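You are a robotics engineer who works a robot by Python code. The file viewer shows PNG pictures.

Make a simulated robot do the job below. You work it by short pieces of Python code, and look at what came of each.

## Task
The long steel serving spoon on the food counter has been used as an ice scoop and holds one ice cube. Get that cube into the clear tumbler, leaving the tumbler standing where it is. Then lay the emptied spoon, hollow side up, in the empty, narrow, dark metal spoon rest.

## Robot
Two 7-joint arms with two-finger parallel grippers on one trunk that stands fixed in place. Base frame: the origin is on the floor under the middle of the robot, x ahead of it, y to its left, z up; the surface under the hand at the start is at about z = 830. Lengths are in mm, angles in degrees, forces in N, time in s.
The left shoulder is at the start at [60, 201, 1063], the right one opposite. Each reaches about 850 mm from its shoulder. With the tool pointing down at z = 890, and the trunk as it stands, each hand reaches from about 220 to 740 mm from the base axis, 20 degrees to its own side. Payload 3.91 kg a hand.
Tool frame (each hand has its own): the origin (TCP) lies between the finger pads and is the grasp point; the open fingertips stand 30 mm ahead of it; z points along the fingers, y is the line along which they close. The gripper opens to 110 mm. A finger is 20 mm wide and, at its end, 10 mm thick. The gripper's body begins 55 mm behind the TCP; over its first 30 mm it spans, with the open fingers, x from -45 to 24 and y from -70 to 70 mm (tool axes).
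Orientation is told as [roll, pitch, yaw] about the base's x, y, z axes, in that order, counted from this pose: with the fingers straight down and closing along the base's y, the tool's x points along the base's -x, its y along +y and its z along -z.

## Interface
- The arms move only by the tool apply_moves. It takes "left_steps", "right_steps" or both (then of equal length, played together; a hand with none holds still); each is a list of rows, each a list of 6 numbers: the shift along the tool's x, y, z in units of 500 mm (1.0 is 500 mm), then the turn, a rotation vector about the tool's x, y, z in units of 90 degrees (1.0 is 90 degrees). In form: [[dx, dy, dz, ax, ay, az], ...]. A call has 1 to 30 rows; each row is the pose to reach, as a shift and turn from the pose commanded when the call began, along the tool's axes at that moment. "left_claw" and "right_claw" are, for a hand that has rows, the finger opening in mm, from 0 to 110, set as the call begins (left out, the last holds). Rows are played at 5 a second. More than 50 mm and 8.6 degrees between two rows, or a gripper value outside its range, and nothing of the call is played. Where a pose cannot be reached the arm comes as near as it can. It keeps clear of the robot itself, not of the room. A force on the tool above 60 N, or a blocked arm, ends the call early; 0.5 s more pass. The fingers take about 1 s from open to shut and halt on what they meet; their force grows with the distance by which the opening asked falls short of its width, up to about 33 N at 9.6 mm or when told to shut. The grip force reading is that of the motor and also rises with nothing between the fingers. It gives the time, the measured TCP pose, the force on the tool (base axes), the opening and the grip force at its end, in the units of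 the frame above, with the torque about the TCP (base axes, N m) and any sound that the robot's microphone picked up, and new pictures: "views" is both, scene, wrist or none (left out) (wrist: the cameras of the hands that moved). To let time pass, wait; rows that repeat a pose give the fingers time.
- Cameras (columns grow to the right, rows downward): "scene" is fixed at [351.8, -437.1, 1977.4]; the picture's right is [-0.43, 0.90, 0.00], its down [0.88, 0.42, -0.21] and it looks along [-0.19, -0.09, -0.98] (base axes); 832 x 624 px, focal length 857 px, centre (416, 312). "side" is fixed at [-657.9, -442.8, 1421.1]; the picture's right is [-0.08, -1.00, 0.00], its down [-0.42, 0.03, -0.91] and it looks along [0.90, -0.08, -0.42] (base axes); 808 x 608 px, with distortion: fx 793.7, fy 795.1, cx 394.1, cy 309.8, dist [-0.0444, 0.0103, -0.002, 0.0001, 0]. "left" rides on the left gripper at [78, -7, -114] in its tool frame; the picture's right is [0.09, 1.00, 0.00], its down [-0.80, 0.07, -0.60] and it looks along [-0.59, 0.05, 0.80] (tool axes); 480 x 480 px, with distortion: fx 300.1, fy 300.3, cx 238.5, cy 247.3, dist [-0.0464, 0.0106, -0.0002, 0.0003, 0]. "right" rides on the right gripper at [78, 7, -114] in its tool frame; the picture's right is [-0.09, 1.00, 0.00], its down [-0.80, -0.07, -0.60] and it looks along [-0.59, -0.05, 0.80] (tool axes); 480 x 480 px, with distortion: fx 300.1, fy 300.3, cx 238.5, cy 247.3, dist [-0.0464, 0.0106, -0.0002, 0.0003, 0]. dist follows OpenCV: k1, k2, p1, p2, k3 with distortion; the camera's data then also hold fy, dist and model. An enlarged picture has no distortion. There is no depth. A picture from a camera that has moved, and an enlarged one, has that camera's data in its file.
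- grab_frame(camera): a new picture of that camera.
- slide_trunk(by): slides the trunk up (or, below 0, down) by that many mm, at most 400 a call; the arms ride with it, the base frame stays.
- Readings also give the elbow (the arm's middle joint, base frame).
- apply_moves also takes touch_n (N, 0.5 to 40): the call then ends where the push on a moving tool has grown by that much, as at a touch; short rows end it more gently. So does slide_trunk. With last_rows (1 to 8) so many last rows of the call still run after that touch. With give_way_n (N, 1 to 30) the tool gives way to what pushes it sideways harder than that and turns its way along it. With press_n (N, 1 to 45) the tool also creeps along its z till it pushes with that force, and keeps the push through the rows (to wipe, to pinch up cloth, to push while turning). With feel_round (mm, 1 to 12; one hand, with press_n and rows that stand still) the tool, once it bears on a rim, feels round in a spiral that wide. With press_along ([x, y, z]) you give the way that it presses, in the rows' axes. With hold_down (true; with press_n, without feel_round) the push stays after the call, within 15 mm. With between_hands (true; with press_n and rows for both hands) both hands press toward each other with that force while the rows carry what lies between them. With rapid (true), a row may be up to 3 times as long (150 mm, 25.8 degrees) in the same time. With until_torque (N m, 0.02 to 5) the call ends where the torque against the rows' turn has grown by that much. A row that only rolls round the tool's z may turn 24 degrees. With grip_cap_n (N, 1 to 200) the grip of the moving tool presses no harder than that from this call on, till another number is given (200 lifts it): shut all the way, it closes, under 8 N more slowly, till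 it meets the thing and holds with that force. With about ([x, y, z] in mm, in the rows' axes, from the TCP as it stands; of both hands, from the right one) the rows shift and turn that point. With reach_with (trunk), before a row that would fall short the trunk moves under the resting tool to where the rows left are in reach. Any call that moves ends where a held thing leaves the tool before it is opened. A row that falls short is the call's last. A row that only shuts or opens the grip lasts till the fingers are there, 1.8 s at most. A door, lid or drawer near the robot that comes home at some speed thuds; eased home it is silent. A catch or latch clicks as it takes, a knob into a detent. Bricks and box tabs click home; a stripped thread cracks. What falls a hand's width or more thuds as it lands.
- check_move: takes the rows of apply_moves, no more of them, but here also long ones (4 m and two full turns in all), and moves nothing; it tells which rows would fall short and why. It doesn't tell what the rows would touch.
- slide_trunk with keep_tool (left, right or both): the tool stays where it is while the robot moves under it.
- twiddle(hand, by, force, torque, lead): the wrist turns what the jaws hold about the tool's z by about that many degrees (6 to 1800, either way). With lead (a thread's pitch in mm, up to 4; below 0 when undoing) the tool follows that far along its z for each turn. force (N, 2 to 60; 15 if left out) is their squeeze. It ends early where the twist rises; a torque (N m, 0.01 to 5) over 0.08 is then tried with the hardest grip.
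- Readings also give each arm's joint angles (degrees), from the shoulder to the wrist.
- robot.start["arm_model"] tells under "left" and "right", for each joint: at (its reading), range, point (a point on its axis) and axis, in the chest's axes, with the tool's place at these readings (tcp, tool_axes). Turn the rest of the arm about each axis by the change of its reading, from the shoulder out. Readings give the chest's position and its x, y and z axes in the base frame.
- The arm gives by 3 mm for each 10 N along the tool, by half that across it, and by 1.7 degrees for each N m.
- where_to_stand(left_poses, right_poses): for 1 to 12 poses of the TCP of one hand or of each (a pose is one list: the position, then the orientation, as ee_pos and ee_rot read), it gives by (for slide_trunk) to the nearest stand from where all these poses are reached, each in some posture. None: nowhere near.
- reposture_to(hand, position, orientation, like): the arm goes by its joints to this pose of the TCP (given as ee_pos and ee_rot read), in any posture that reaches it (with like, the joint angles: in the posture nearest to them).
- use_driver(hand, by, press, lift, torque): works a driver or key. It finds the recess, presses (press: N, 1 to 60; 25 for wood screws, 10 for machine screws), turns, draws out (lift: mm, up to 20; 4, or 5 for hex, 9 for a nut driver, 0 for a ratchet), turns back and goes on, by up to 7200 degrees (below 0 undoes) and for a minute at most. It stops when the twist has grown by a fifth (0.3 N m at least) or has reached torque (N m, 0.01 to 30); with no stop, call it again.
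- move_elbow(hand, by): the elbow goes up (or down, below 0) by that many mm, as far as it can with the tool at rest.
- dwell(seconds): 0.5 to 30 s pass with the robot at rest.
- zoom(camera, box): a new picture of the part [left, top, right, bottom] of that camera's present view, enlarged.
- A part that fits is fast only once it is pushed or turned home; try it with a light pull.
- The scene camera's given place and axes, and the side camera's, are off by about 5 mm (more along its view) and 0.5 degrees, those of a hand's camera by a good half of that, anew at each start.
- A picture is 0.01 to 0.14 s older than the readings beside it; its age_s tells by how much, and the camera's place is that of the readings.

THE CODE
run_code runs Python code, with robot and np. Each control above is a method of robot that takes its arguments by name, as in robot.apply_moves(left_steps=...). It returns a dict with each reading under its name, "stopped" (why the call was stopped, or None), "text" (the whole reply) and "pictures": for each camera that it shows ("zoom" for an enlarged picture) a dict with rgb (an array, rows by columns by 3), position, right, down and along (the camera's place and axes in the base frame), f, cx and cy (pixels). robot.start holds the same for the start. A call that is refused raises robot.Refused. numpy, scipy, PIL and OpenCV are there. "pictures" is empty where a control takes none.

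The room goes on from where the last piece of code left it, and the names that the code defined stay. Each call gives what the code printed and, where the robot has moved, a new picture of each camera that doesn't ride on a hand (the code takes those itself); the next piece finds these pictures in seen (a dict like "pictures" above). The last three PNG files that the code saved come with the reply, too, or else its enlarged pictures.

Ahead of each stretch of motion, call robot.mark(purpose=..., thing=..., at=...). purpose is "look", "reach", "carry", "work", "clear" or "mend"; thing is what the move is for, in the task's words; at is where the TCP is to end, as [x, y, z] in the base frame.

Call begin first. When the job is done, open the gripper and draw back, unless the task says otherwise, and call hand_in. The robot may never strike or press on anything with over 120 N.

Request:
begin()

```text
The code runs in /workdir/runs/start0.
time: 0.0
left_ee_pos: [437.4, -84.6, 1184.0]
left_ee_rot: [0.0, 0.1, 0.0]
left_ft_force: [-0.2, 0.4, 0.6]
left_moment: [0.0, 0.02, -0.01]
left_width: 109.8
left_gripper_force: 0.1
left_joint angles: [-50.1, 42.1, -10.2, 56.1, -8.1, 95.7, 41.8]
left_elbow: [204.0, 124.0, 1358.8]
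right_ee_pos: [284.4, -344.2, 1203.5]
right_ee_rot: [0.2, 0.1, 0.0]
right_ft_force: [-0.6, -0.5, 0.0]
right_moment: [0.04, 0.0, 0.02]
right_width: 110.3
right_gripper_force: 0.0
right_joint angles: [25.7, -15.5, 15.6, 96.0, -15.6, 94.9, -12.4]
right_elbow: [-22.2, -275.6, 1379.9]
trunk travel left (down, up): [-507.0, 83.0]
chest position: [2.2, -2.2, 1062.5]
chest axes: [[1.0, 0.0004, -0.0012], [-0.0004, 1.0, 0.001], [0.0012, -0.001, 1.0]]
at 0 s; pictures: scene, side
```

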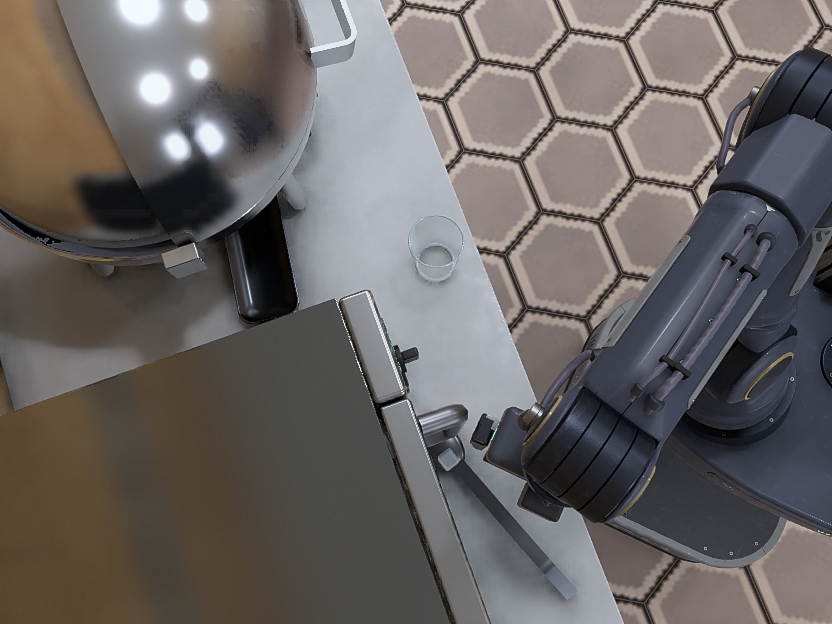

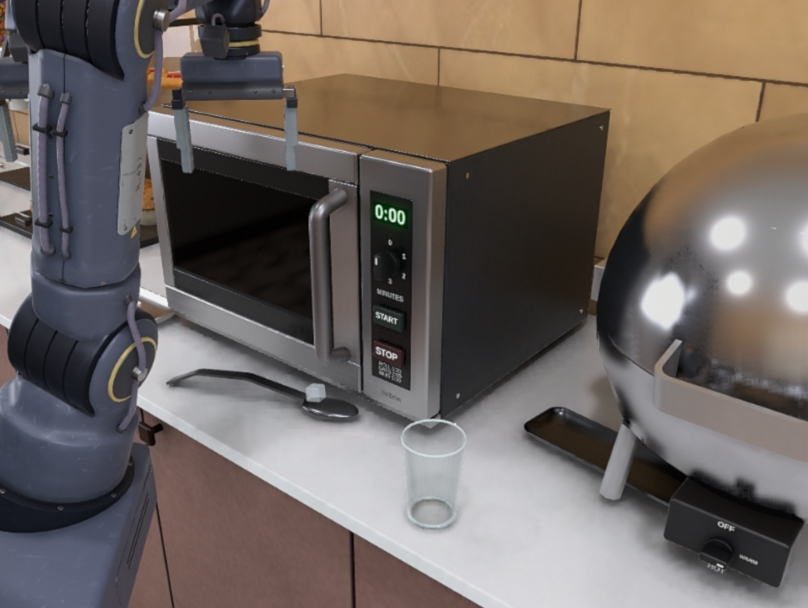

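```python
import json
from PIL import Image
print(robot.start.keys())
for k,v in robot.start['pictures'].items():
    print(k,{a:(b if a!='rgb' else b.shape) for a,b in v.items()})
print(robot.start['arm_model'])
def sv(p,n):
    Image.fromarray(np.asarray(p['rgb']).astype('uint8')).save(n)
z1=robot.zoom(camera='scene',box=[400,400,620,620])['pictures']['zoom']; sv(z1,'z1.png')
z2=robot.zoom(camera='side',box=[150,300,390,480])['pictures']['zoom']; sv(z2,'z2.png')
z3=robot.zoom(camera='side',box=[380,340,740,608])['pictures']['zoom']; sv(z3,'z3.png')
for v in (z1,z2,z3): print({a:(b if a!='rgb' else b.shape) for a,b in v.items()})
```

```text
dict_keys(['stopped', 'text', 'time', 'left_ee_pos', 'left_ee_rot', 'left_ft_force', 'left_moment', 'left_width', 'left_gripper_force', 'left_joint angles', 'left_elbow', 'right_ee_pos', 'right_ee_rot', 'right_ft_force', 'right_moment', 'right_width', 'right_gripper_force', 'right_joint angles', 'right_elbow', 'trunk travel left (down, up)', 'chest position', 'chest axes', 'pictures', 'arm_model'])
scene {'position': array([ 351.8, -437.1, 1977.4]), 'right': array([-0.4282,  0.9037,  0.    ]), 'down': array([ 0.8831,  0.4185, -0.2123]), 'along': array([-0.1918, -0.0909, -0.9772]), 'f': 857.2, 'cx': 416.0, 'cy': 312.0, 'age_s': 0.129, 'rgb': (624, 832, 3)}
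right {'position': array([ 205.5, -337. , 1317.3]), 'right': array([0.087 , 0.9962, 0.0011]), 'down': array([ 0.8022, -0.0708,  0.5929]), 'along': array([ 0.5907, -0.0507, -0.8053]), 'f': 300.1, 'cx': 238.5, 'cy': 247.3, 'fy': 300.3, 'dist': array([-0.0464,  0.0106, -0.0002,  0.0003,  0.    ]), 'model': 'radial', 'age_s': 0.128, 'rgb': (480, 480, 3)}
left {'position': array([ 359.5,  -90.4, 1296.1]), 'right': array([-0.0897,  0.9959,  0.001 ]), 'down': array([0.8014, 0.0717, 0.5938]), 'along': array([ 0.5914,  0.054 , -0.8046]), 'f': 300.1, 'cx': 238.5, 'cy': 247.3, 'fy': 300.3, 'dist': array([-0.0464,  0.0106, -0.0002,  0.0003,  0.    ]), 'model': 'radial', 'age_s': 0.142, 'rgb': (480, 480, 3)}
side {'position': array([-657.9, -442.8, 1421.1]), 'right': array([-0.0832, -0.9965,  0.    ]), 'down': array([-0.4177,  0.0349, -0.9079]), 'along': array([ 0.9048, -0.0755, -0.4191]), 'f': 793.7, 'cx': 394.1, 'cy': 309.8, 'fy': 795.1, 'dist': array([-0.0444,  0.0103, -0.002 ,  0.0001,  0.    ]), 'model': 'radial', 'age_s': 0.126, 'rgb': (608, 808, 3)}
{'left': {'at': [-50.09, 42.11, -10.21, 56.11, -8.05, 95.69, 41.85], 'range': [[-129.0, 129.0], [-84.0, 118.0], [-147.0, 147.0], [2.0, 152.0], [-164.0, 164.0], [-115.0, 115.0], [-172.0, 172.0]], 'point': [[58.9, 147.1, -151.0], [58.8, 202.5, 0.1], [102.3, 179.3, 88.7], [203.8, 125.4, 295.5], [277.9, 59.2, 305.6], [435.2, -81.6, 327.0], [435.3, -81.6, 257.0]], 'axis': [[-0.0011, 0.3438, 0.939], [0.7674, 0.6024, -0.2197], [-0.4292, 0.228, -0.874], [0.6707, 0.7285, -0.1394], [-0.7415, 0.6634, -0.1008], [0.6668, 0.7452, 0.0], [-0.0013, 0.0011, 1.0]], 'slides': [False, False, False, False, False, False, False], 'tcp': [435.4, -81.8, 122.0], 'tool_axes': [[-1.0, -0.0005, -0.0013], [-0.0005, 1.0, -0.0011], [0.0013, -0.0011, -1.0]]}, 'right':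 {'at': [25.73, -15.47, 15.58, 96.01, -15.64, 94.93, -12.45], 'range': [[-129.0, 129.0], [-84.0, 118.0], [-147.0, 147.0], [2.0, 152.0], [-164.0, 164.0], [-115.0, 115.0], [-172.0, 172.0]], 'point': [[58.9, -145.3, -150.7], [58.8, -200.4, 0.5], [34.3, -222.7, 96.3], [-22.8, -275.0, 319.9], [74.3, -296.4, 328.6], [280.7, -342.0, 347.2], [280.8, -342.0, 277.2]], 'axis': [[0.0011, 0.342, -0.9397], [0.4337, 0.8466, 0.3086], [-0.2414, -0.2208, 0.945], [0.1846, 0.9455, 0.2681], [0.9728, -0.2147, 0.0875], [0.2156, 0.9765, -0.0005], [0.0014, -0.0008, -1.0]], 'slides': [False, False, False, False, False, False, False], 'tcp': [281.0, -342.1, 142.2], 'tool_axes': [[-1.0, 0.0, -0.0014], [0.0, 1.0, -0.0008], [0.0014, -0.0008, -1.0]]}}
{'position': array([ 351.8, -437.1, 1977.4]), 'right': array([-0.4282,  0.9037,  0.    ]), 'down': array([ 0.8831,  0.4185, -0.2123]), 'along': array([-0.1918, -0.0909, -0.9772]), 'f': 2431.4, 'cx': 149.4, 'cy': -249.6, 'age_s': 0.129, 'rgb': (624, 832, 3)}
{'position': array([-657.9, -442.8, 1421.1]), 'right': array([-0.0832, -0.9965,  0.    ]), 'down': array([-0.4177,  0.0349, -0.9079]), 'along': array([ 0.9048, -0.0755, -0.4191]), 'f': 2653.6, 'cx': 821.7, 'cy': 34.5, 'age_s': 0.126, 'rgb': (609, 808, 3)}
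{'position': array([-657.9, -442.8, 1421.1]), 'right': array([-0.0832, -0.9965,  0.    ]), 'down': array([-0.4177,  0.0349, -0.9079]), 'along': array([ 0.9048, -0.0755, -0.4191]), 'f': 1754.4, 'cx': 31.4, 'cy': -63.5, 'age_s': 0.126, 'rgb': (609, 808, 3)}
at 0 s; pictures: z1.png, z2.png, z3.png
```

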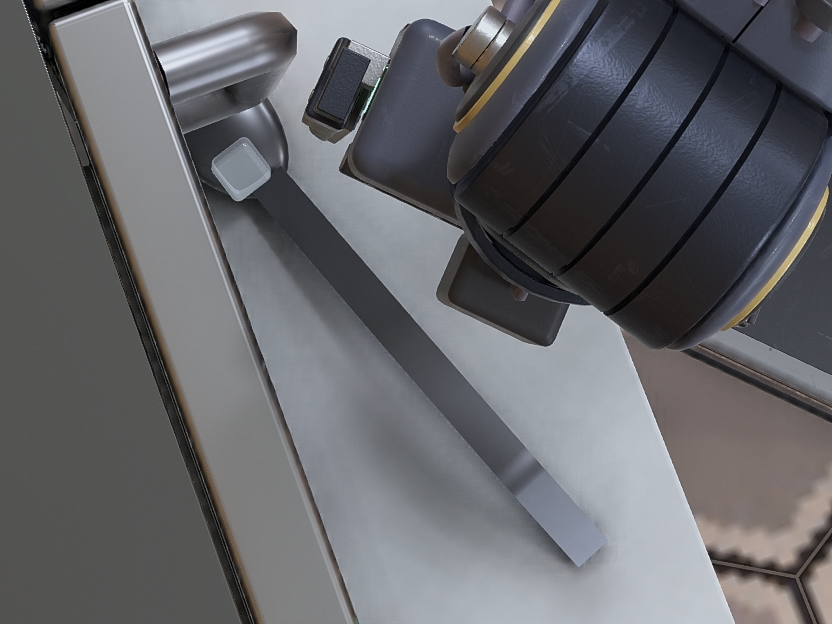

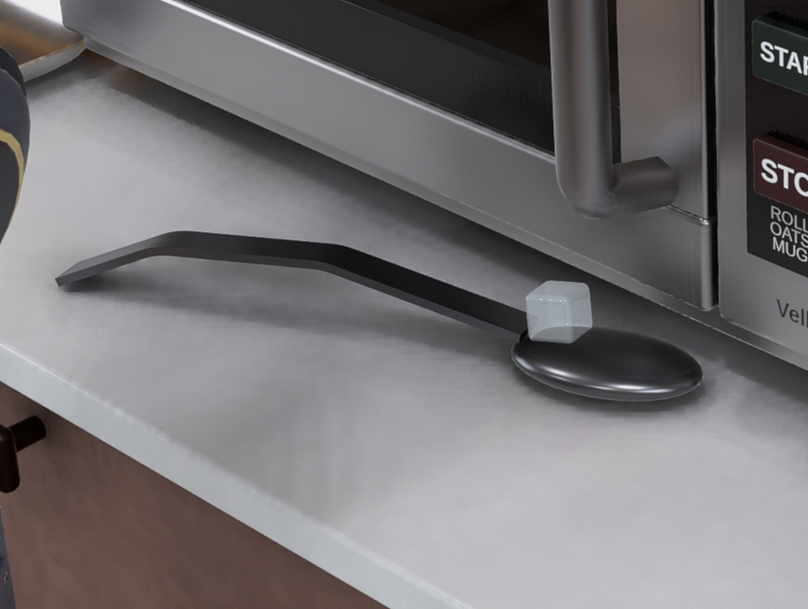

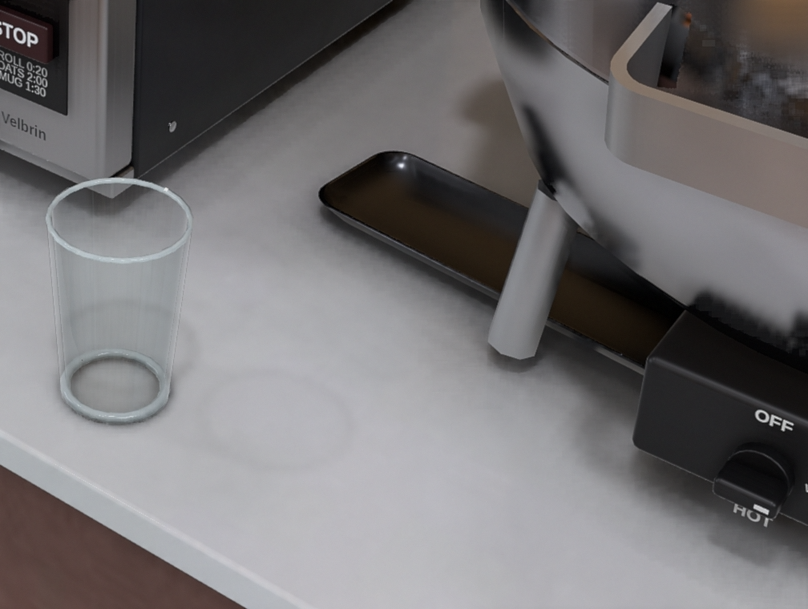

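```python
z4=robot.zoom(camera='side',box=[280,365,380,440])['pictures']['zoom']; sv(z4,'z4.png')
r0=robot.grab_frame(camera='right')['pictures']['right']; sv(r0,'r0.png')
l0=robot.grab_frame(camera='left')['pictures']['left']; sv(l0,'l0.png')
```

```text
at 0 s; pictures: z4.png, r0.png, l0.png
```

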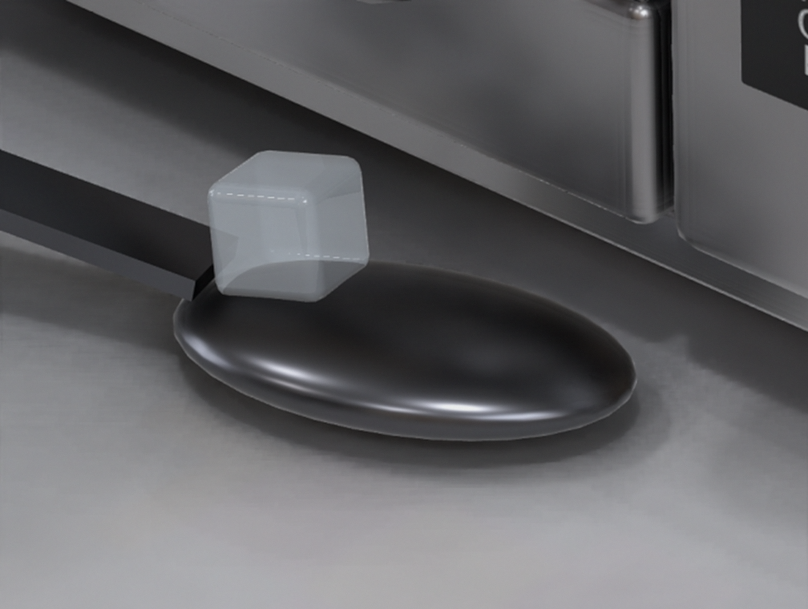

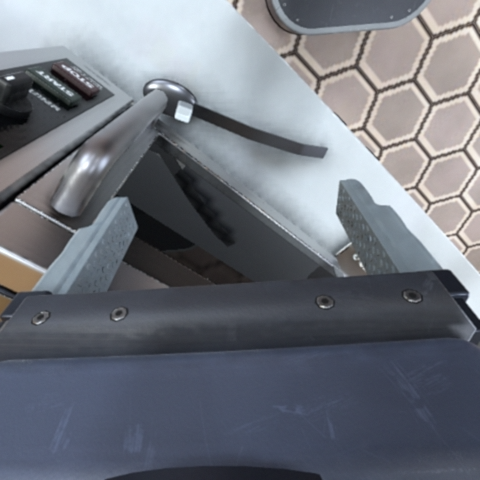

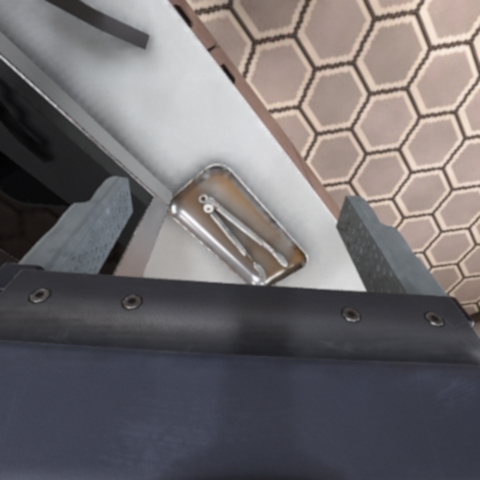

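```python
import cv2
def ray(p,u,v):
    f=p['f']; fy=p.get('fy',f)
    if 'dist' in p:
        K=np.array([[f,0,p['cx']],[0,fy,p['cy']],[0,0,1]])
        x,y=cv2.undistortPoints(np.array([[[u,v]]],float),K,np.array(p['dist'],float))[0,0]
    else:
        x=(u-p['cx'])/f; y=(v-p['cy'])/fy
    d=np.array(p['along'])+x*np.array(p['right'])+y*np.array(p['down'])
    return np.array(p['position'],float), d/np.linalg.norm(d)
def onz(p,u,v,z):
    o,d=ray(p,u,v); return o+d*(z-o[2])/d[2]
def tri(*obs):
    A=np.zeros((3,3));b=np.zeros(3);rs=[]
    for p,u,v in obs:
        o,d=ray(p,u,v);M=np.eye(3)-np.outer(d,d);A+=M;b+=M@o;rs.append((o,M))
    x=np.linalg.solve(A,b)
    return x.round(1),[round(float(np.linalg.norm(M@(x-o))),1) for o,M in rs]
def proj(p,X):
    X=np.atleast_2d(np.array(X,float))-p['position']
    c=np.stack([X@p['right'],X@p['down'],X@p['along']],1)
    f=p['f']; fy=p.get('fy',f)
    K=np.array([[f,0,p['cx']],[0,fy,p['cy']],[0,0,1]])
    return cv2.projectPoints(c,np.zeros(3),np.zeros(3),K,np.array(p.get('dist',np.zeros(5)),float))[0][:,0]
def Z(cam,box,n):
    p=robot.zoom(camera=cam,box=box)['pictures']['zoom']; sv(p,n); return p
S=robot.start['pictures']['scene']; D=robot.start['pictures']['side']
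z5=Z('scene',[180,160,420,340],'z5.png')
z6=Z('scene',[380,200,500,290],'z6.png')
z7=Z('right',[130,50,340,200],'z7.png')
```

```text
at 0 s; pictures: z5.png, z6.png, z7.png
```

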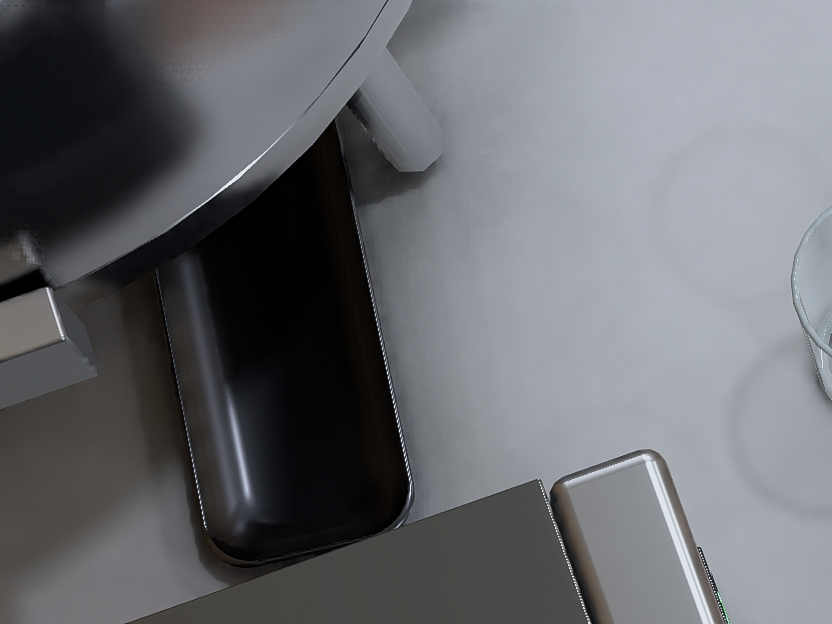

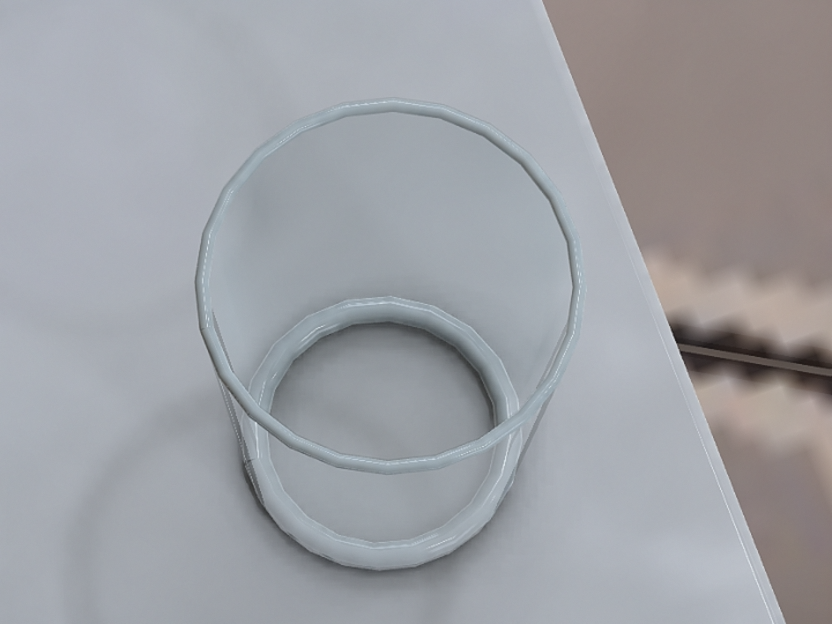

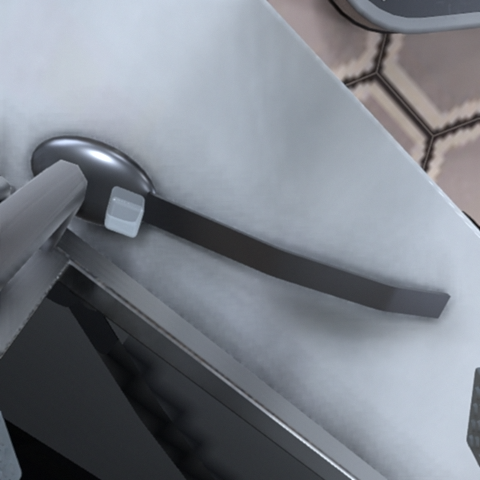

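```python
print('cube',tri((z1,241,169),(z4,288,226),(z7,125,211)))
print('cube s-side',tri((z1,241,169),(z4,288,226)), tri((z7,125,211),(z4,288,226)))
print('end corner near',tri((z1,607,541),(z2,56,279),(z7,450,294)))
print('end corner far',tri((z1,582,567),(z7,438,319)))
print('bend2 near',tri((z1,536,455),(z2,160,248),(z7,394,287)))
print('neck near',tri((z1,284,171),(z4,195,279),(z7,153,194)))
print('tumbler top',tri((z6,390,286),(z3,119,220)))
print('tumbler bot',tri((z6,385,433),(z3,115,386)))
for uv in [(198,286),(583,286),(390,99),(390,473)]: print(onz(z6,*uv,940))
print('counter edge', [onz(S,*uv,830).round() for uv in [(381,0),(470,236),(535,400),(621,624)]],[onz(D,*uv,830).round() for uv in [(140,395),(300,490),(500,602)]])
print('rest', [onz(z5,*uv,845).round() for uv in [(157,270),(205,530),(240,566),(400,528),(413,490),(337,125)]])
print('rest side', [onz(z3,*uv,845).round() for uv in [(319,195),(385,152),(410,153),(528,208),(497,296),(643,370),(690,308)]])
print('mw top corner', tri((S,337,298),(D,447,163)), tri((S,14,411),(D,610,110)))
print('mw front', tri((S,371,290),(D,432,170)))
```

```text
cube (array([ 291.3, -418.6,  861.3]), [2.0, 5.3, 3.9])
cube s-side (array([ 290.1, -416.9,  860.5]), [3.4, 3.4]) (array([ 292.4, -417.8,  860.6]), [4.5, 4.5])
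end corner near (array([ 369. , -201.7,  840.8]), [1.9, 7.1, 5.9])
end corner far (array([ 382.9, -214.9,  855.1]), [3.0, 3.0])
bend2 near (array([ 350.3, -249. ,  865.9]), [3.3, 4.9, 4.9])
neck near (array([ 283.8, -401.1,  855.8]), [1.8, 3.7, 3.3])
tumbler top (array([  54.3, -547.5,  937.6]), [2.4, 2.4])
tumbler bot (array([  53.5, -546.9,  837.2]), [1.9, 1.9])
[  69.70087069 -581.17900345  940.        ]
[  39.71614799 -517.89737359  940.        ]
[  22.41866352 -564.74291618  940.        ]
[  86.62930192 -534.7068933   940.        ]
counter edge [array([-280., -794.,  830.]), array([  -4., -522.,  830.]), array([ 167., -348.,  830.]), array([ 381., -135.,  830.])] [array([ 355., -158.,  830.]), array([ 116., -395.,  830.]), array([ -80., -597.,  830.])]
rest [array([ 148., -825.,  845.]), array([ 233., -758.,  845.]), array([ 240., -739.,  845.]), array([ 200., -690.,  845.]), array([ 184., -692.,  845.]), array([  63., -788.,  845.])]
rest side [array([ 207., -686.,  845.]), array([ 251., -738.,  845.]), array([ 248., -753.,  845.]), array([ 183., -805.,  845.]), array([ 101., -760.,  845.]), array([  34., -814.,  845.]), array([  82., -859.,  845.])]
mw top corner (array([ 218.4, -579.1, 1196. ]), [3.2, 3.2]) (array([ 433.5, -817.9, 1204.4]), [19.6, 19.6])
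mw front (array([ 197. , -556.8, 1193.6]), [0.6, 0.6])
at 0 s; pictures: none, as the robot has not moved
```

```python
z8=Z('scene',[0,0,400,330],'z8.png')
z9=Z('side',[500,290,808,608],'z9.png')
z10=Z('side',[0,60,300,420],'z10.png')
```

```text
at 0 s; pictures: z8.png, z9.png, z10.png
```

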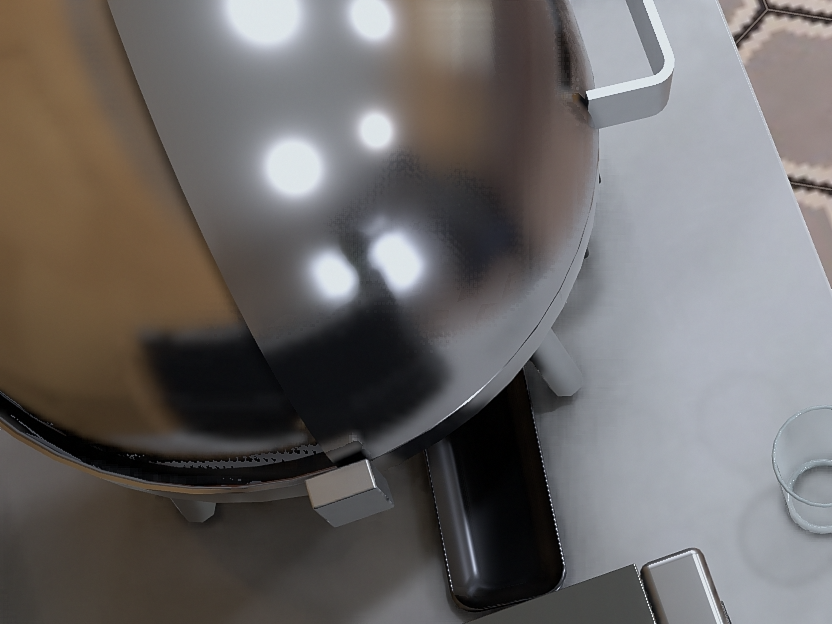

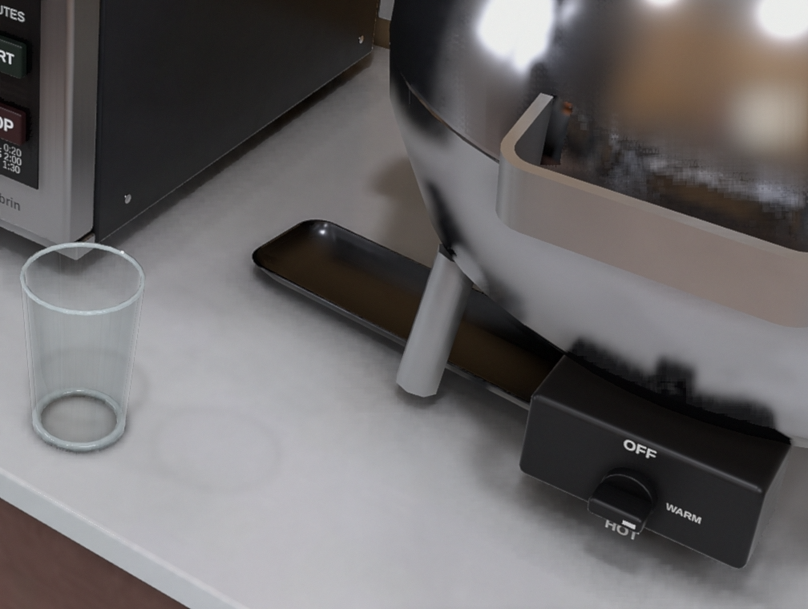

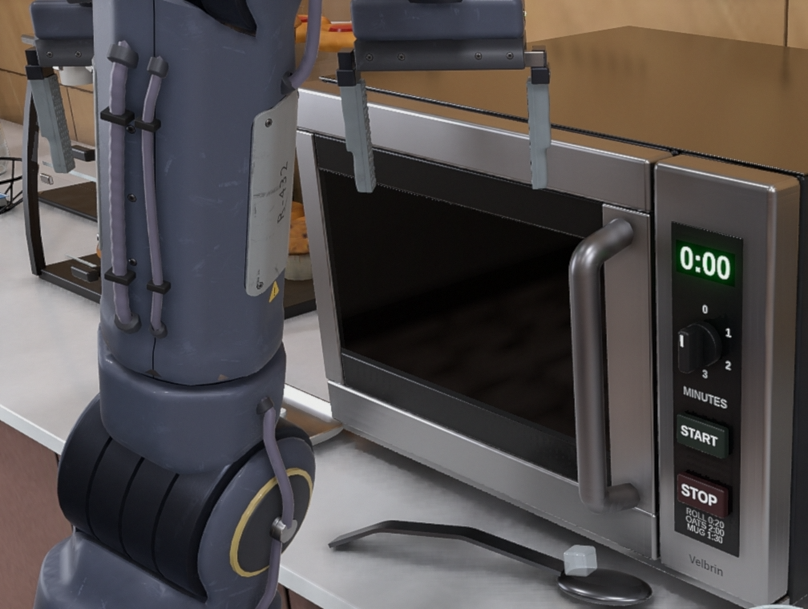

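```python
def uw(X):
    X=np.array(X,float); return np.array([(X[0]+X[1])/2**.5,(X[0]-X[1])/2**.5,X[2]]).round(1)
def xy(u,w,z): return np.array([(u+w)/2**.5,(u-w)/2**.5,z])
def T(n,*o):
    x,e=tri(*o); print(n,x,e,'uw',uw(x)); return x
T('leg foot',(z5,415,158),(z3,514,345))
T('dish handle root top',(z8,588,93),(z9,545,95))
T('mw top corner',(S,337,298),(D,447,163))
T('mw front',(S,371,290),(D,432,170))
T('mw handle top',(z1,272,45),(z10,590,262))
print('leg2',onz(z8,197,512,830),uw(onz(z8,197,512,830)))
for zz in (980,1000,1020,1040):
    pts=np.array([onz(z8,*uv,zz) for uv in [(0,418),(100,472),(200,490),(290,484),(420,440),(480,395),(540,325),(580,245),(597,160),(590,70)]])
    A=np.c_[2*pts[:,:2],np.ones(len(pts))]; s=np.linalg.lstsq(A,(pts[:,:2]**2).sum(1),rcond=None)[0]
    c=np.r_[s[:2],zz]; R=np.sqrt(s[2]+s[0]**2+s[1]**2)
    q=np.array([onz(z9,*uv,zz) for uv in [(392,60),(410,95),(450,130),(497,160),(700,222),(800,243)]])
    print(zz,c.round(),uw(c),R.round(), np.linalg.norm(q-c,axis=1).round())
print('hinge',[uw(onz(z8,*uv,1040)) for uv in [(305,480),(368,460),(377,485),(315,508)]],[uw(onz(z8,*uv,1000)) for uv in [(393,506),(333,527)]])
print('rest', [uw(onz(z5,*uv,845)) for uv in [(157,270),(205,530),(240,566),(400,528),(413,490),(337,125)]])
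print('rest side', [uw(onz(z3,*uv,845)) for uv in [(319,195),(385,152),(410,153),(528,208),(497,296),(643,370),(690,308)]])
print('box',[uw(onz(z9,*uv,860)) for uv in [(521,470),(745,568)]])
print('mw bottom',[uw(onz(D,*uv,840)) for uv in [(440,420),(587,322),(425,423),(170,312)]])
# fingers in the side view
for s in (-1,1):
    print(proj(z10,[[284.4+dx,-344.2+s*dy,1203.5-30] for dx in (-10,10) for dy in (55,65)]).round(1))
print(proj(z10,[[437.4+dx,-84.6-dy,1184-30] for dx in (-10,10) for dy in (55,65,-55,-65)]).round(1))
```

```text
leg foot [  61.3 -754.8  843.1] [1.0, 1.0] uw [-490.4  577.1  843.1]
dish handle root top [ -43.6 -754.  1096.5] [1.7, 1.7] uw [-564.   502.3 1096.5]
mw top corner [ 218.4 -579.1 1196. ] [3.2, 3.2] uw [-255.1  563.9 1196. ]
mw front [ 197.  -556.8 1193.6] [0.6, 0.6] uw [-254.4  533.  1193.6]
mw handle top [ 261.4 -432.1 1125.2] [0.4, 0.4] uw [-120.7  490.4 1125.2]
leg2 [ 258.60761197 -958.9068109   830.        ] [-495.2  860.9  830. ]
980 [  40. -985.  980.] [-668.5  724.9  980. ] 236.0 [283. 254. 222. 194. 103.  74.]
1000 [  46. -974. 1000.] [-656.3  721.6 1000. ] 231.0 [257. 236. 212. 192. 124. 107.]
1020 [  52. -963. 1020.] [-644.1  718.2 1020. ] 226.0 [237. 225. 210. 198. 152. 142.]
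1040 [  59. -952. 1040.] [-631.9  714.9 1040. ] 222.0 [225. 222. 217. 212. 184. 179.]
hinge [array([-413. ,  739.1, 1040. ]), array([-412.3,  699.9, 1040. ]), array([-395.5,  699.3, 1040. ]), array([-394.2,  738.3, 1040. ])] [array([-393.4,  699.8, 1000. ]), array([-393. ,  738.8, 1000. ])]
rest [array([-478.7,  687.5,  845. ]), array([-371.2,  700.7,  845. ]), array([-352.9,  692.1,  845. ]), array([-346.4,  628.8,  845. ]), array([-359.1,  619.4,  845. ]), array([-512.6,  601.6,  845. ])]
rest side [array([-339.2,  631.4,  845. ]), array([-344.8,  699.1,  845. ]), array([-357.2,  708.1,  845. ]), array([-440.2,  698.7,  845. ]), array([-465.7,  608.5,  845. ]), array([-551.5,  599.3,  845. ]), array([-549.8,  665.7,  845. ])]
box [array([-576.4,  524.1,  860. ]), array([-692.7,  527.2,  860. ])]
mw bottom [array([-240.5,  579.3,  840. ]), array([-246.9,  982.2,  840. ]), array([-229.6,  560.5,  840. ]), array([326.6, 549.5, 840. ])]
[[541.5 192.4]
 [555.6 192. ]
 [542.4 185.1]
 [556.3 184.8]]
[[384.3 195.8]
 [369.9 196.1]
 [388.2 188.4]
 [374.1 188.7]]
[[225.  173.5]
 [237.7 173.2]
 [ 84.1 176.4]
 [ 71.2 176.6]
 [231.  167.4]
 [243.5 167.2]
 [ 92.6 170.2]
 [ 79.9 170.4]]
at 0 s; pictures: none, as the robot has not moved
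```

```python
g1=Z('side',[140,0,340,180],'g1.png')
g2=Z('scene',[460,350,700,530],'g2.png')
g3=Z('scene',[130,215,250,305],'g3.png')
```

```text
at 0 s; pictures: g1.png, g2.png, g3.png
```

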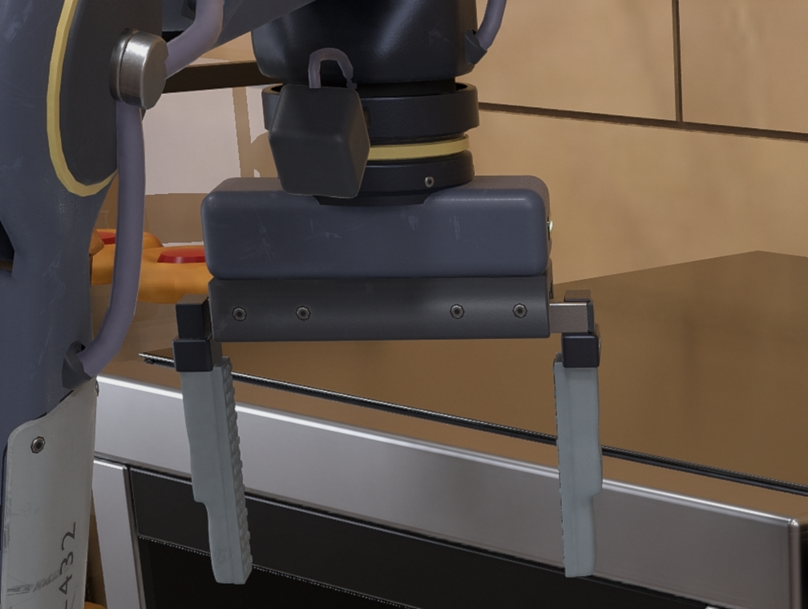

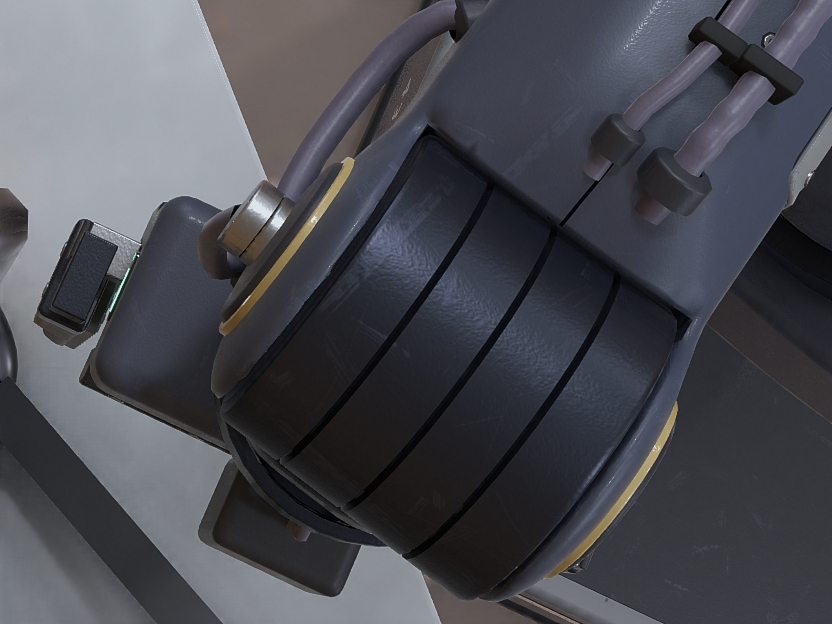

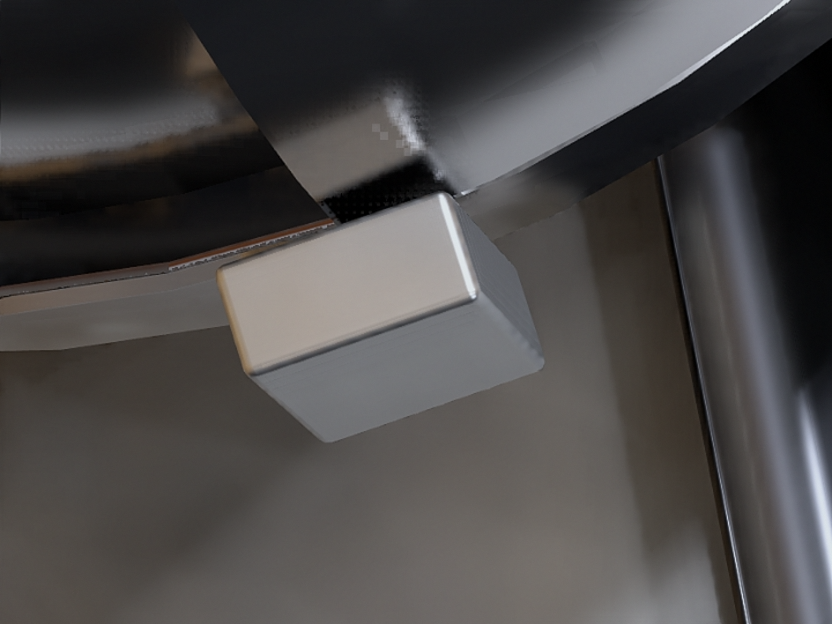

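```python
d1=Z('side',[570,100,808,340],'d1.png')
d2=Z('side',[570,300,808,520],'d2.png')
d3=Z('side',[290,170,450,400],'d3.png')
```

```text
at 0 s; pictures: d1.png, d2.png, d3.png
```

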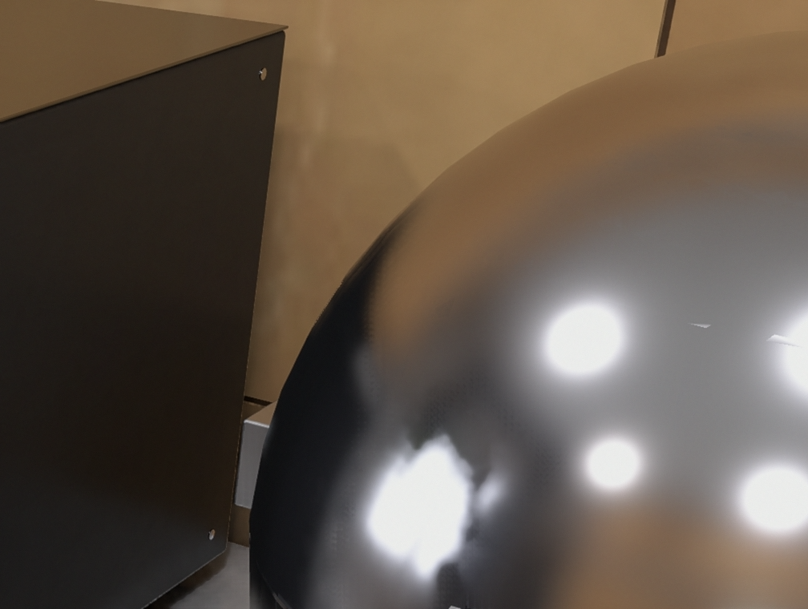

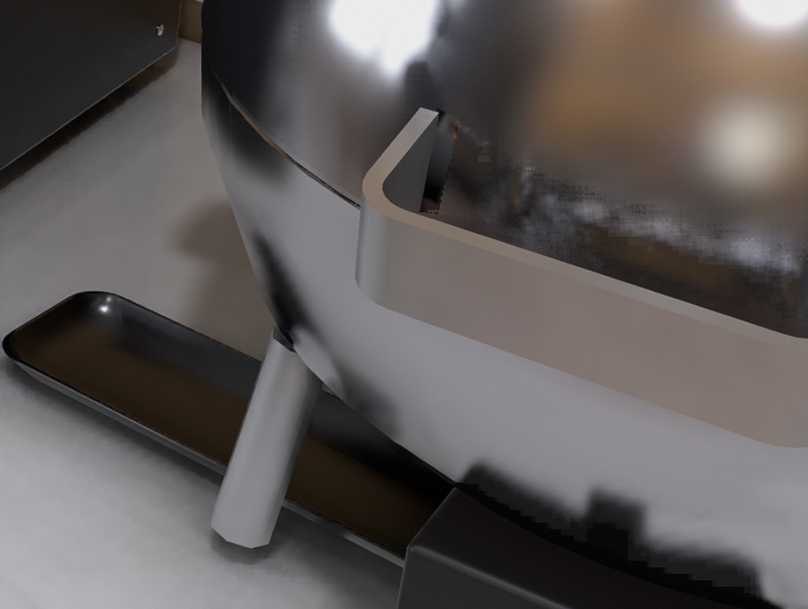

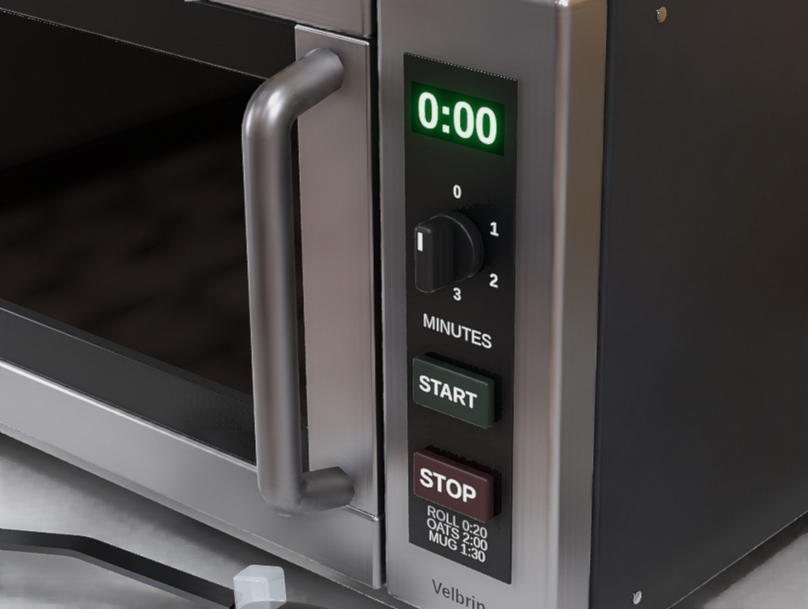

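```python
from scipy.spatial.transform import Rotation as Rot
from scipy.optimize import least_squares
np.set_printoptions(suppress=True,precision=2,linewidth=160)
def camname(p):
    if np.allclose(p['position'],S['position']): return 'scene'
    if np.allclose(p['position'],D['position']): return 'side'
    return p.get('cam','right')
l0['cam']='left'
CAMS=['scene','side','right','left']
CORR={c:np.zeros(6) for c in CAMS}
def C(p,corr=None):
    c=(corr or CORR)[camname(p)]
    M=np.stack([p['right'],p['down'],p['along']],1)
    M2=M@Rot.from_rotvec(np.radians(c[3:])).as_matrix()
    q=dict(p); q['position']=p['position']+M@c[:3]; q['right'],q['down'],q['along']=M2.T
    return q
PTS={
'cube':[(z1,241,169),(z4,288,226),(z7,125,211)],
'endN':[(z1,607,541),(z2,56,279),(z7,450,294),(l0,149.5,35)],
'endF':[(z1,582,567),(z7,438,319),(l0,145,49)],
'neckN':[(z1,284,171),(z4,195,279),(z7,153,194)],
'tt':[(z6,390,286),(z3,119,220)],
'tb':[(z6,385,433),(z3,115,386)],
'mwc':[(z5,540,479),(D,447,163)],
'dh':[(z8,588,93),(z9,545,95)],
}
KNOWN=[([284.4-8,-344.2-60,1173.5],(g1,579.5,575.5)),([284.4-8,-344.2+60,1173.7],(g1,230,582)),([437.4-8,-84.6+60,1154],(z10,60,172))]
def ang_res(q,X,u,v):
    o,d=ray(q,u,v); w=X-o; return (w-d*(w@d))
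def BA():
    names=list(PTS)
    x0=np.concatenate([np.zeros(24)]+[tri(*PTS[n])[0] for n in names])
    def res(x):
        corr={c:x[6*i:6*i+6] for i,c in enumerate(CAMS)}
        r=[]
        for c in CAMS:
            s=1 if c in('scene','side') else .55
            r+=list(corr[c]/(np.array([3.5,3.5,6,.33,.33,.33])*s))
        for i,n in enumerate(names):
            X=x[24+3*i:27+3*i]
            for p,u,v in PTS[n]: r+=list(ang_res(C(p,corr),X,u,v)/0.8)
        for X,(p,u,v) in KNOWN: r+=list(ang_res(C(p,corr),np.array(X),u,v)/0.8)
        return np.array(r)
    s=least_squares(res,x0)
    for i,c in enumerate(CAMS): CORR[c]=s.x[6*i:6*i+6]; print(c,CORR[c])
    for n in names: T(n,*[(C(p),u,v) for p,u,v in PTS[n]])
    for X,(p,u,v) in KNOWN: print(ang_res(C(p),np.array(X),u,v))
BA()
```

```text
scene [ 1.77  2.61  2.58 -0.11 -0.22  0.15]
side [-2.14 -1.31  8.82 -0.17  0.47  0.19]
right [ 1.05  0.77 -1.5  -0.03  0.14 -0.05]
left [-1.24  0.03 -1.2   0.01 -0.08 -0.05]
cube [ 294.9 -421.1  856.6] [0.3, 0.4, 0.4] uw [-89.2 506.3 856.6]
endN [ 372.9 -204.1  838.4] [0.5, 0.5, 0.4, 0.2] uw [119.4 408.  838.4]
endF [ 388.7 -211.   840.6] [0.6, 0.9, 0.4] uw [125.7 424.1 840.6]
neckN [ 287.4 -403.5  851.4] [0.5, 1.3, 0.8] uw [-82.1 488.5 851.4]
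tt [  58.6 -549.9  934.1] [0.1, 0.1] uw [-347.4  430.3  934.1]
tb [  58.2 -549.5  833.5] [0.3, 0.3] uw [-347.4  429.7  833.5]
mwc [ 222.  -582.6 1191.3] [0.7, 0.7] uw [-255.   568.9 1191.3]
dh [ -40.8 -755.3 1092.9] [0.0, 0.0] uw [-562.9  505.2 1092.9]
[0.09 0.98 0.5 ]
[ 0.03 -0.04  0.11]
[ 0.17 -0.75 -0.48]
at 0 s; pictures: none, as the robot has not moved
```

```python
def ell_tan(q,u,v,c,ax,R=np.eye(3)):
    o,d=ray(q,u,v); o2=R.T@(o-c)/ax; d2=R.T@d/ax; d2/=np.linalg.norm(d2)
    return (np.linalg.norm(o2-d2*(o2@d2))-1)
dome=[(d1,251,530),(d1,272,415),(d1,340,287),(d1,415,200),(d1,540,107),(d1,660,57),(d1,800,30)]
rimS=[(z5,232,183),(z5,170,228),(z5,300,120),(z5,385,5),(z8,100,467),(z8,200,488),(z8,290,477),(z8,20,428),(z8,590,215)]
rimD=[(d2,232,102),(d2,280,150),(d2,325,186),(d2,358,207),(d2,215,70)]
low=[(d2,205,125),(d2,228,200),(d2,255,278),(d2,275,323),(d2,330,392),(d2,390,440),(d2,455,483)]
def res(x):
    c=x[:3];R=x[3];h1=x[4];h2=x[5];dz=x[6]
    r=[ell_tan(C(p),u,v,c,np.array([R,R,h1]))*R for p,u,v in dome]
    r+=[np.linalg.norm(onz(C(p),u,v,c[2])-c)-R for p,u,v in rimS+rimD]
    r+=[ell_tan(C(p),u,v,c-[0,0,dz],np.array([R,R,h2]))*R for p,u,v in low]
    return r
s=least_squares(res,[60,-950,1045,220,200,150,20]); print(s.x,uw(s.x[:3]),np.array(s.fun)); DISH=s.x
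for zz in (1060,1075): print('hinge',zz,[uw(onz(C(g3),*uv,zz)) for uv in [(217,268),(447,191),(480,298),(250,376)]])
for zz in (1000,1015,1030):print([uw(onz(C(g3),*uv,zz)) for uv in [(545,367),(326,443)]])
print('mw side',[uw(onz(C(S),*uv,1191.3)) for uv in [(337,298),(170,356),(14,411)]],[uw(onz(C(z5),*uv,1191.3)) for uv in [(540,479),(125,624)]])
for zz in (838,842,846):
  print('rest',zz, np.array([uw(onz(C(z5),*uv,zz))[:2] for uv in [(157,270),(205,530),(240,566),(400,528),(413,490),(337,125)]]).tolist())
  print('rest side', np.array([uw(onz(C(z3),*uv,zz))[:2] for uv in [(319,195),(385,152),(410,153),(528,208),(497,296),(643,370),(690,308)]]).tolist())
# bowl ellipsoid
bw=[(z4,174,322),(z4,200,368),(z4,280,410),(z4,380,434),(z4,480,441),(z4,570,429),(z4,620,405),(z4,636,375),(z4,610,332),(z4,550,297),(z4,470,274),(z4,400,263),
(z7,31,165),(z7,40,144),(z7,70,136),(z7,110,146),(z7,140,168),(z7,154,188),(z7,100,223),(z1,270,102),(z1,286,135),(z1,289,160),(z1,205,185)]
def res(x):
    R=Rot.from_euler('ZY',x[6:8],degrees=True).as_matrix()
    return [ell_tan(C(p),u,v,x[:3],x[3:6],R)*25 for p,u,v in bw]+[(x[6]+113)/3]
s=least_squares(res,[280,-440,840,38,26,8,-113,0]); print('bowl',s.x,uw(s.x[:3]),np.array(s.fun)); BOWL=s.x
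```

```text
[  62.06 -949.3  1046.03  219.74  225.23  193.33   -1.21] [-627.4  715.1 1046. ] [-1.56  0.17 -0.86 -0.77  0.22  0.16  0.19  1.73  1.88  1.54  0.56 -0.23  0.92 -2.07  0.37  1.3  -0.24 -0.87 -0.09 -0.18 -1.37 -0.86 -2.61  0.14  2.7   2.55
 -0.34 -2.39]
hinge 1060 [array([-402.3,  737.3, 1060. ]), array([-402.1,  699. , 1060. ]), array([-383.3,  699.2, 1060. ]), array([-383.3,  737.4, 1060. ])]
hinge 1075 [array([-396.7,  734.4, 1075. ]), array([-396.5,  696.7, 1075. ]), array([-377.9,  696.8, 1075. ]), array([-378. ,  734.4, 1075. ])]
[array([-389.2,  701.6, 1000. ]), array([-389.1,  740.4, 1000. ])]
[array([-384.1,  699.4, 1015. ]), array([-384. ,  737.6, 1015. ])]
[array([-379. ,  697.1, 1030. ]), array([-378.9,  734.7, 1030. ])]
mw side [array([-255.3,  568.2, 1191.3]), array([-255.5,  731.3, 1191.3]), array([-254.9,  879.8, 1191.3])] [array([-255.6,  569.3, 1191.3]), array([-255.4,  686.7, 1191.3])]
rest 838 [[-477.7, 691.5], [-369.8, 704.9], [-351.4, 696.3], [-344.7, 632.8], [-357.5, 623.3], [-511.4, 605.2]]
rest side [[-339.0, 641.9], [-345.2, 709.6], [-357.7, 718.5], [-440.8, 708.7], [-465.5, 618.3], [-551.4, 608.5], [-550.4, 675.0]]
rest 842 [[-476.2, 691.0], [-368.7, 704.4], [-350.4, 695.9], [-343.7, 632.6], [-356.4, 623.1], [-509.8, 605.1]]
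rest side [[-341.9, 636.5], [-348.2, 703.7], [-360.6, 712.6], [-443.1, 702.8], [-467.6, 613.0], [-552.9, 603.3], [-551.9, 669.4]]
rest 846 [[-474.7, 690.5], [-367.6, 703.9], [-349.3, 695.4], [-342.7, 632.3], [-355.3, 622.8], [-508.2, 604.9]]
rest side [[-344.9, 631.0], [-351.1, 697.8], [-363.4, 706.6], [-445.4, 696.9], [-469.7, 607.8], [-554.4, 598.1], [-553.4, 663.7]]
bowl [ 279.56 -439.85  840.66   41.07   24.39    6.11 -114.44    0.3 ] [-113.3  508.7  840.7] [ 0.32  0.17  0.12  0.02  0.08 -0.07 -0.18 -0.21 -0.19  0.1  -0.11 -0.01  0.39  0.23 -0.19 -0.55 -1.21 -0.87 -0.92  0.7   0.75  0.35  1.02 -0.48]
at 0 s; pictures: none, as the robot has not moved
```

```python
h1=Z('side',[160,340,280,430],'h1.png')
h2=Z('scene',[490,510,610,610],'h2.png')
h3=Z('scene',[410,410,530,510],'h3.png')
```

```text
at 0 s; pictures: h1.png, h2.png, h3.png
```

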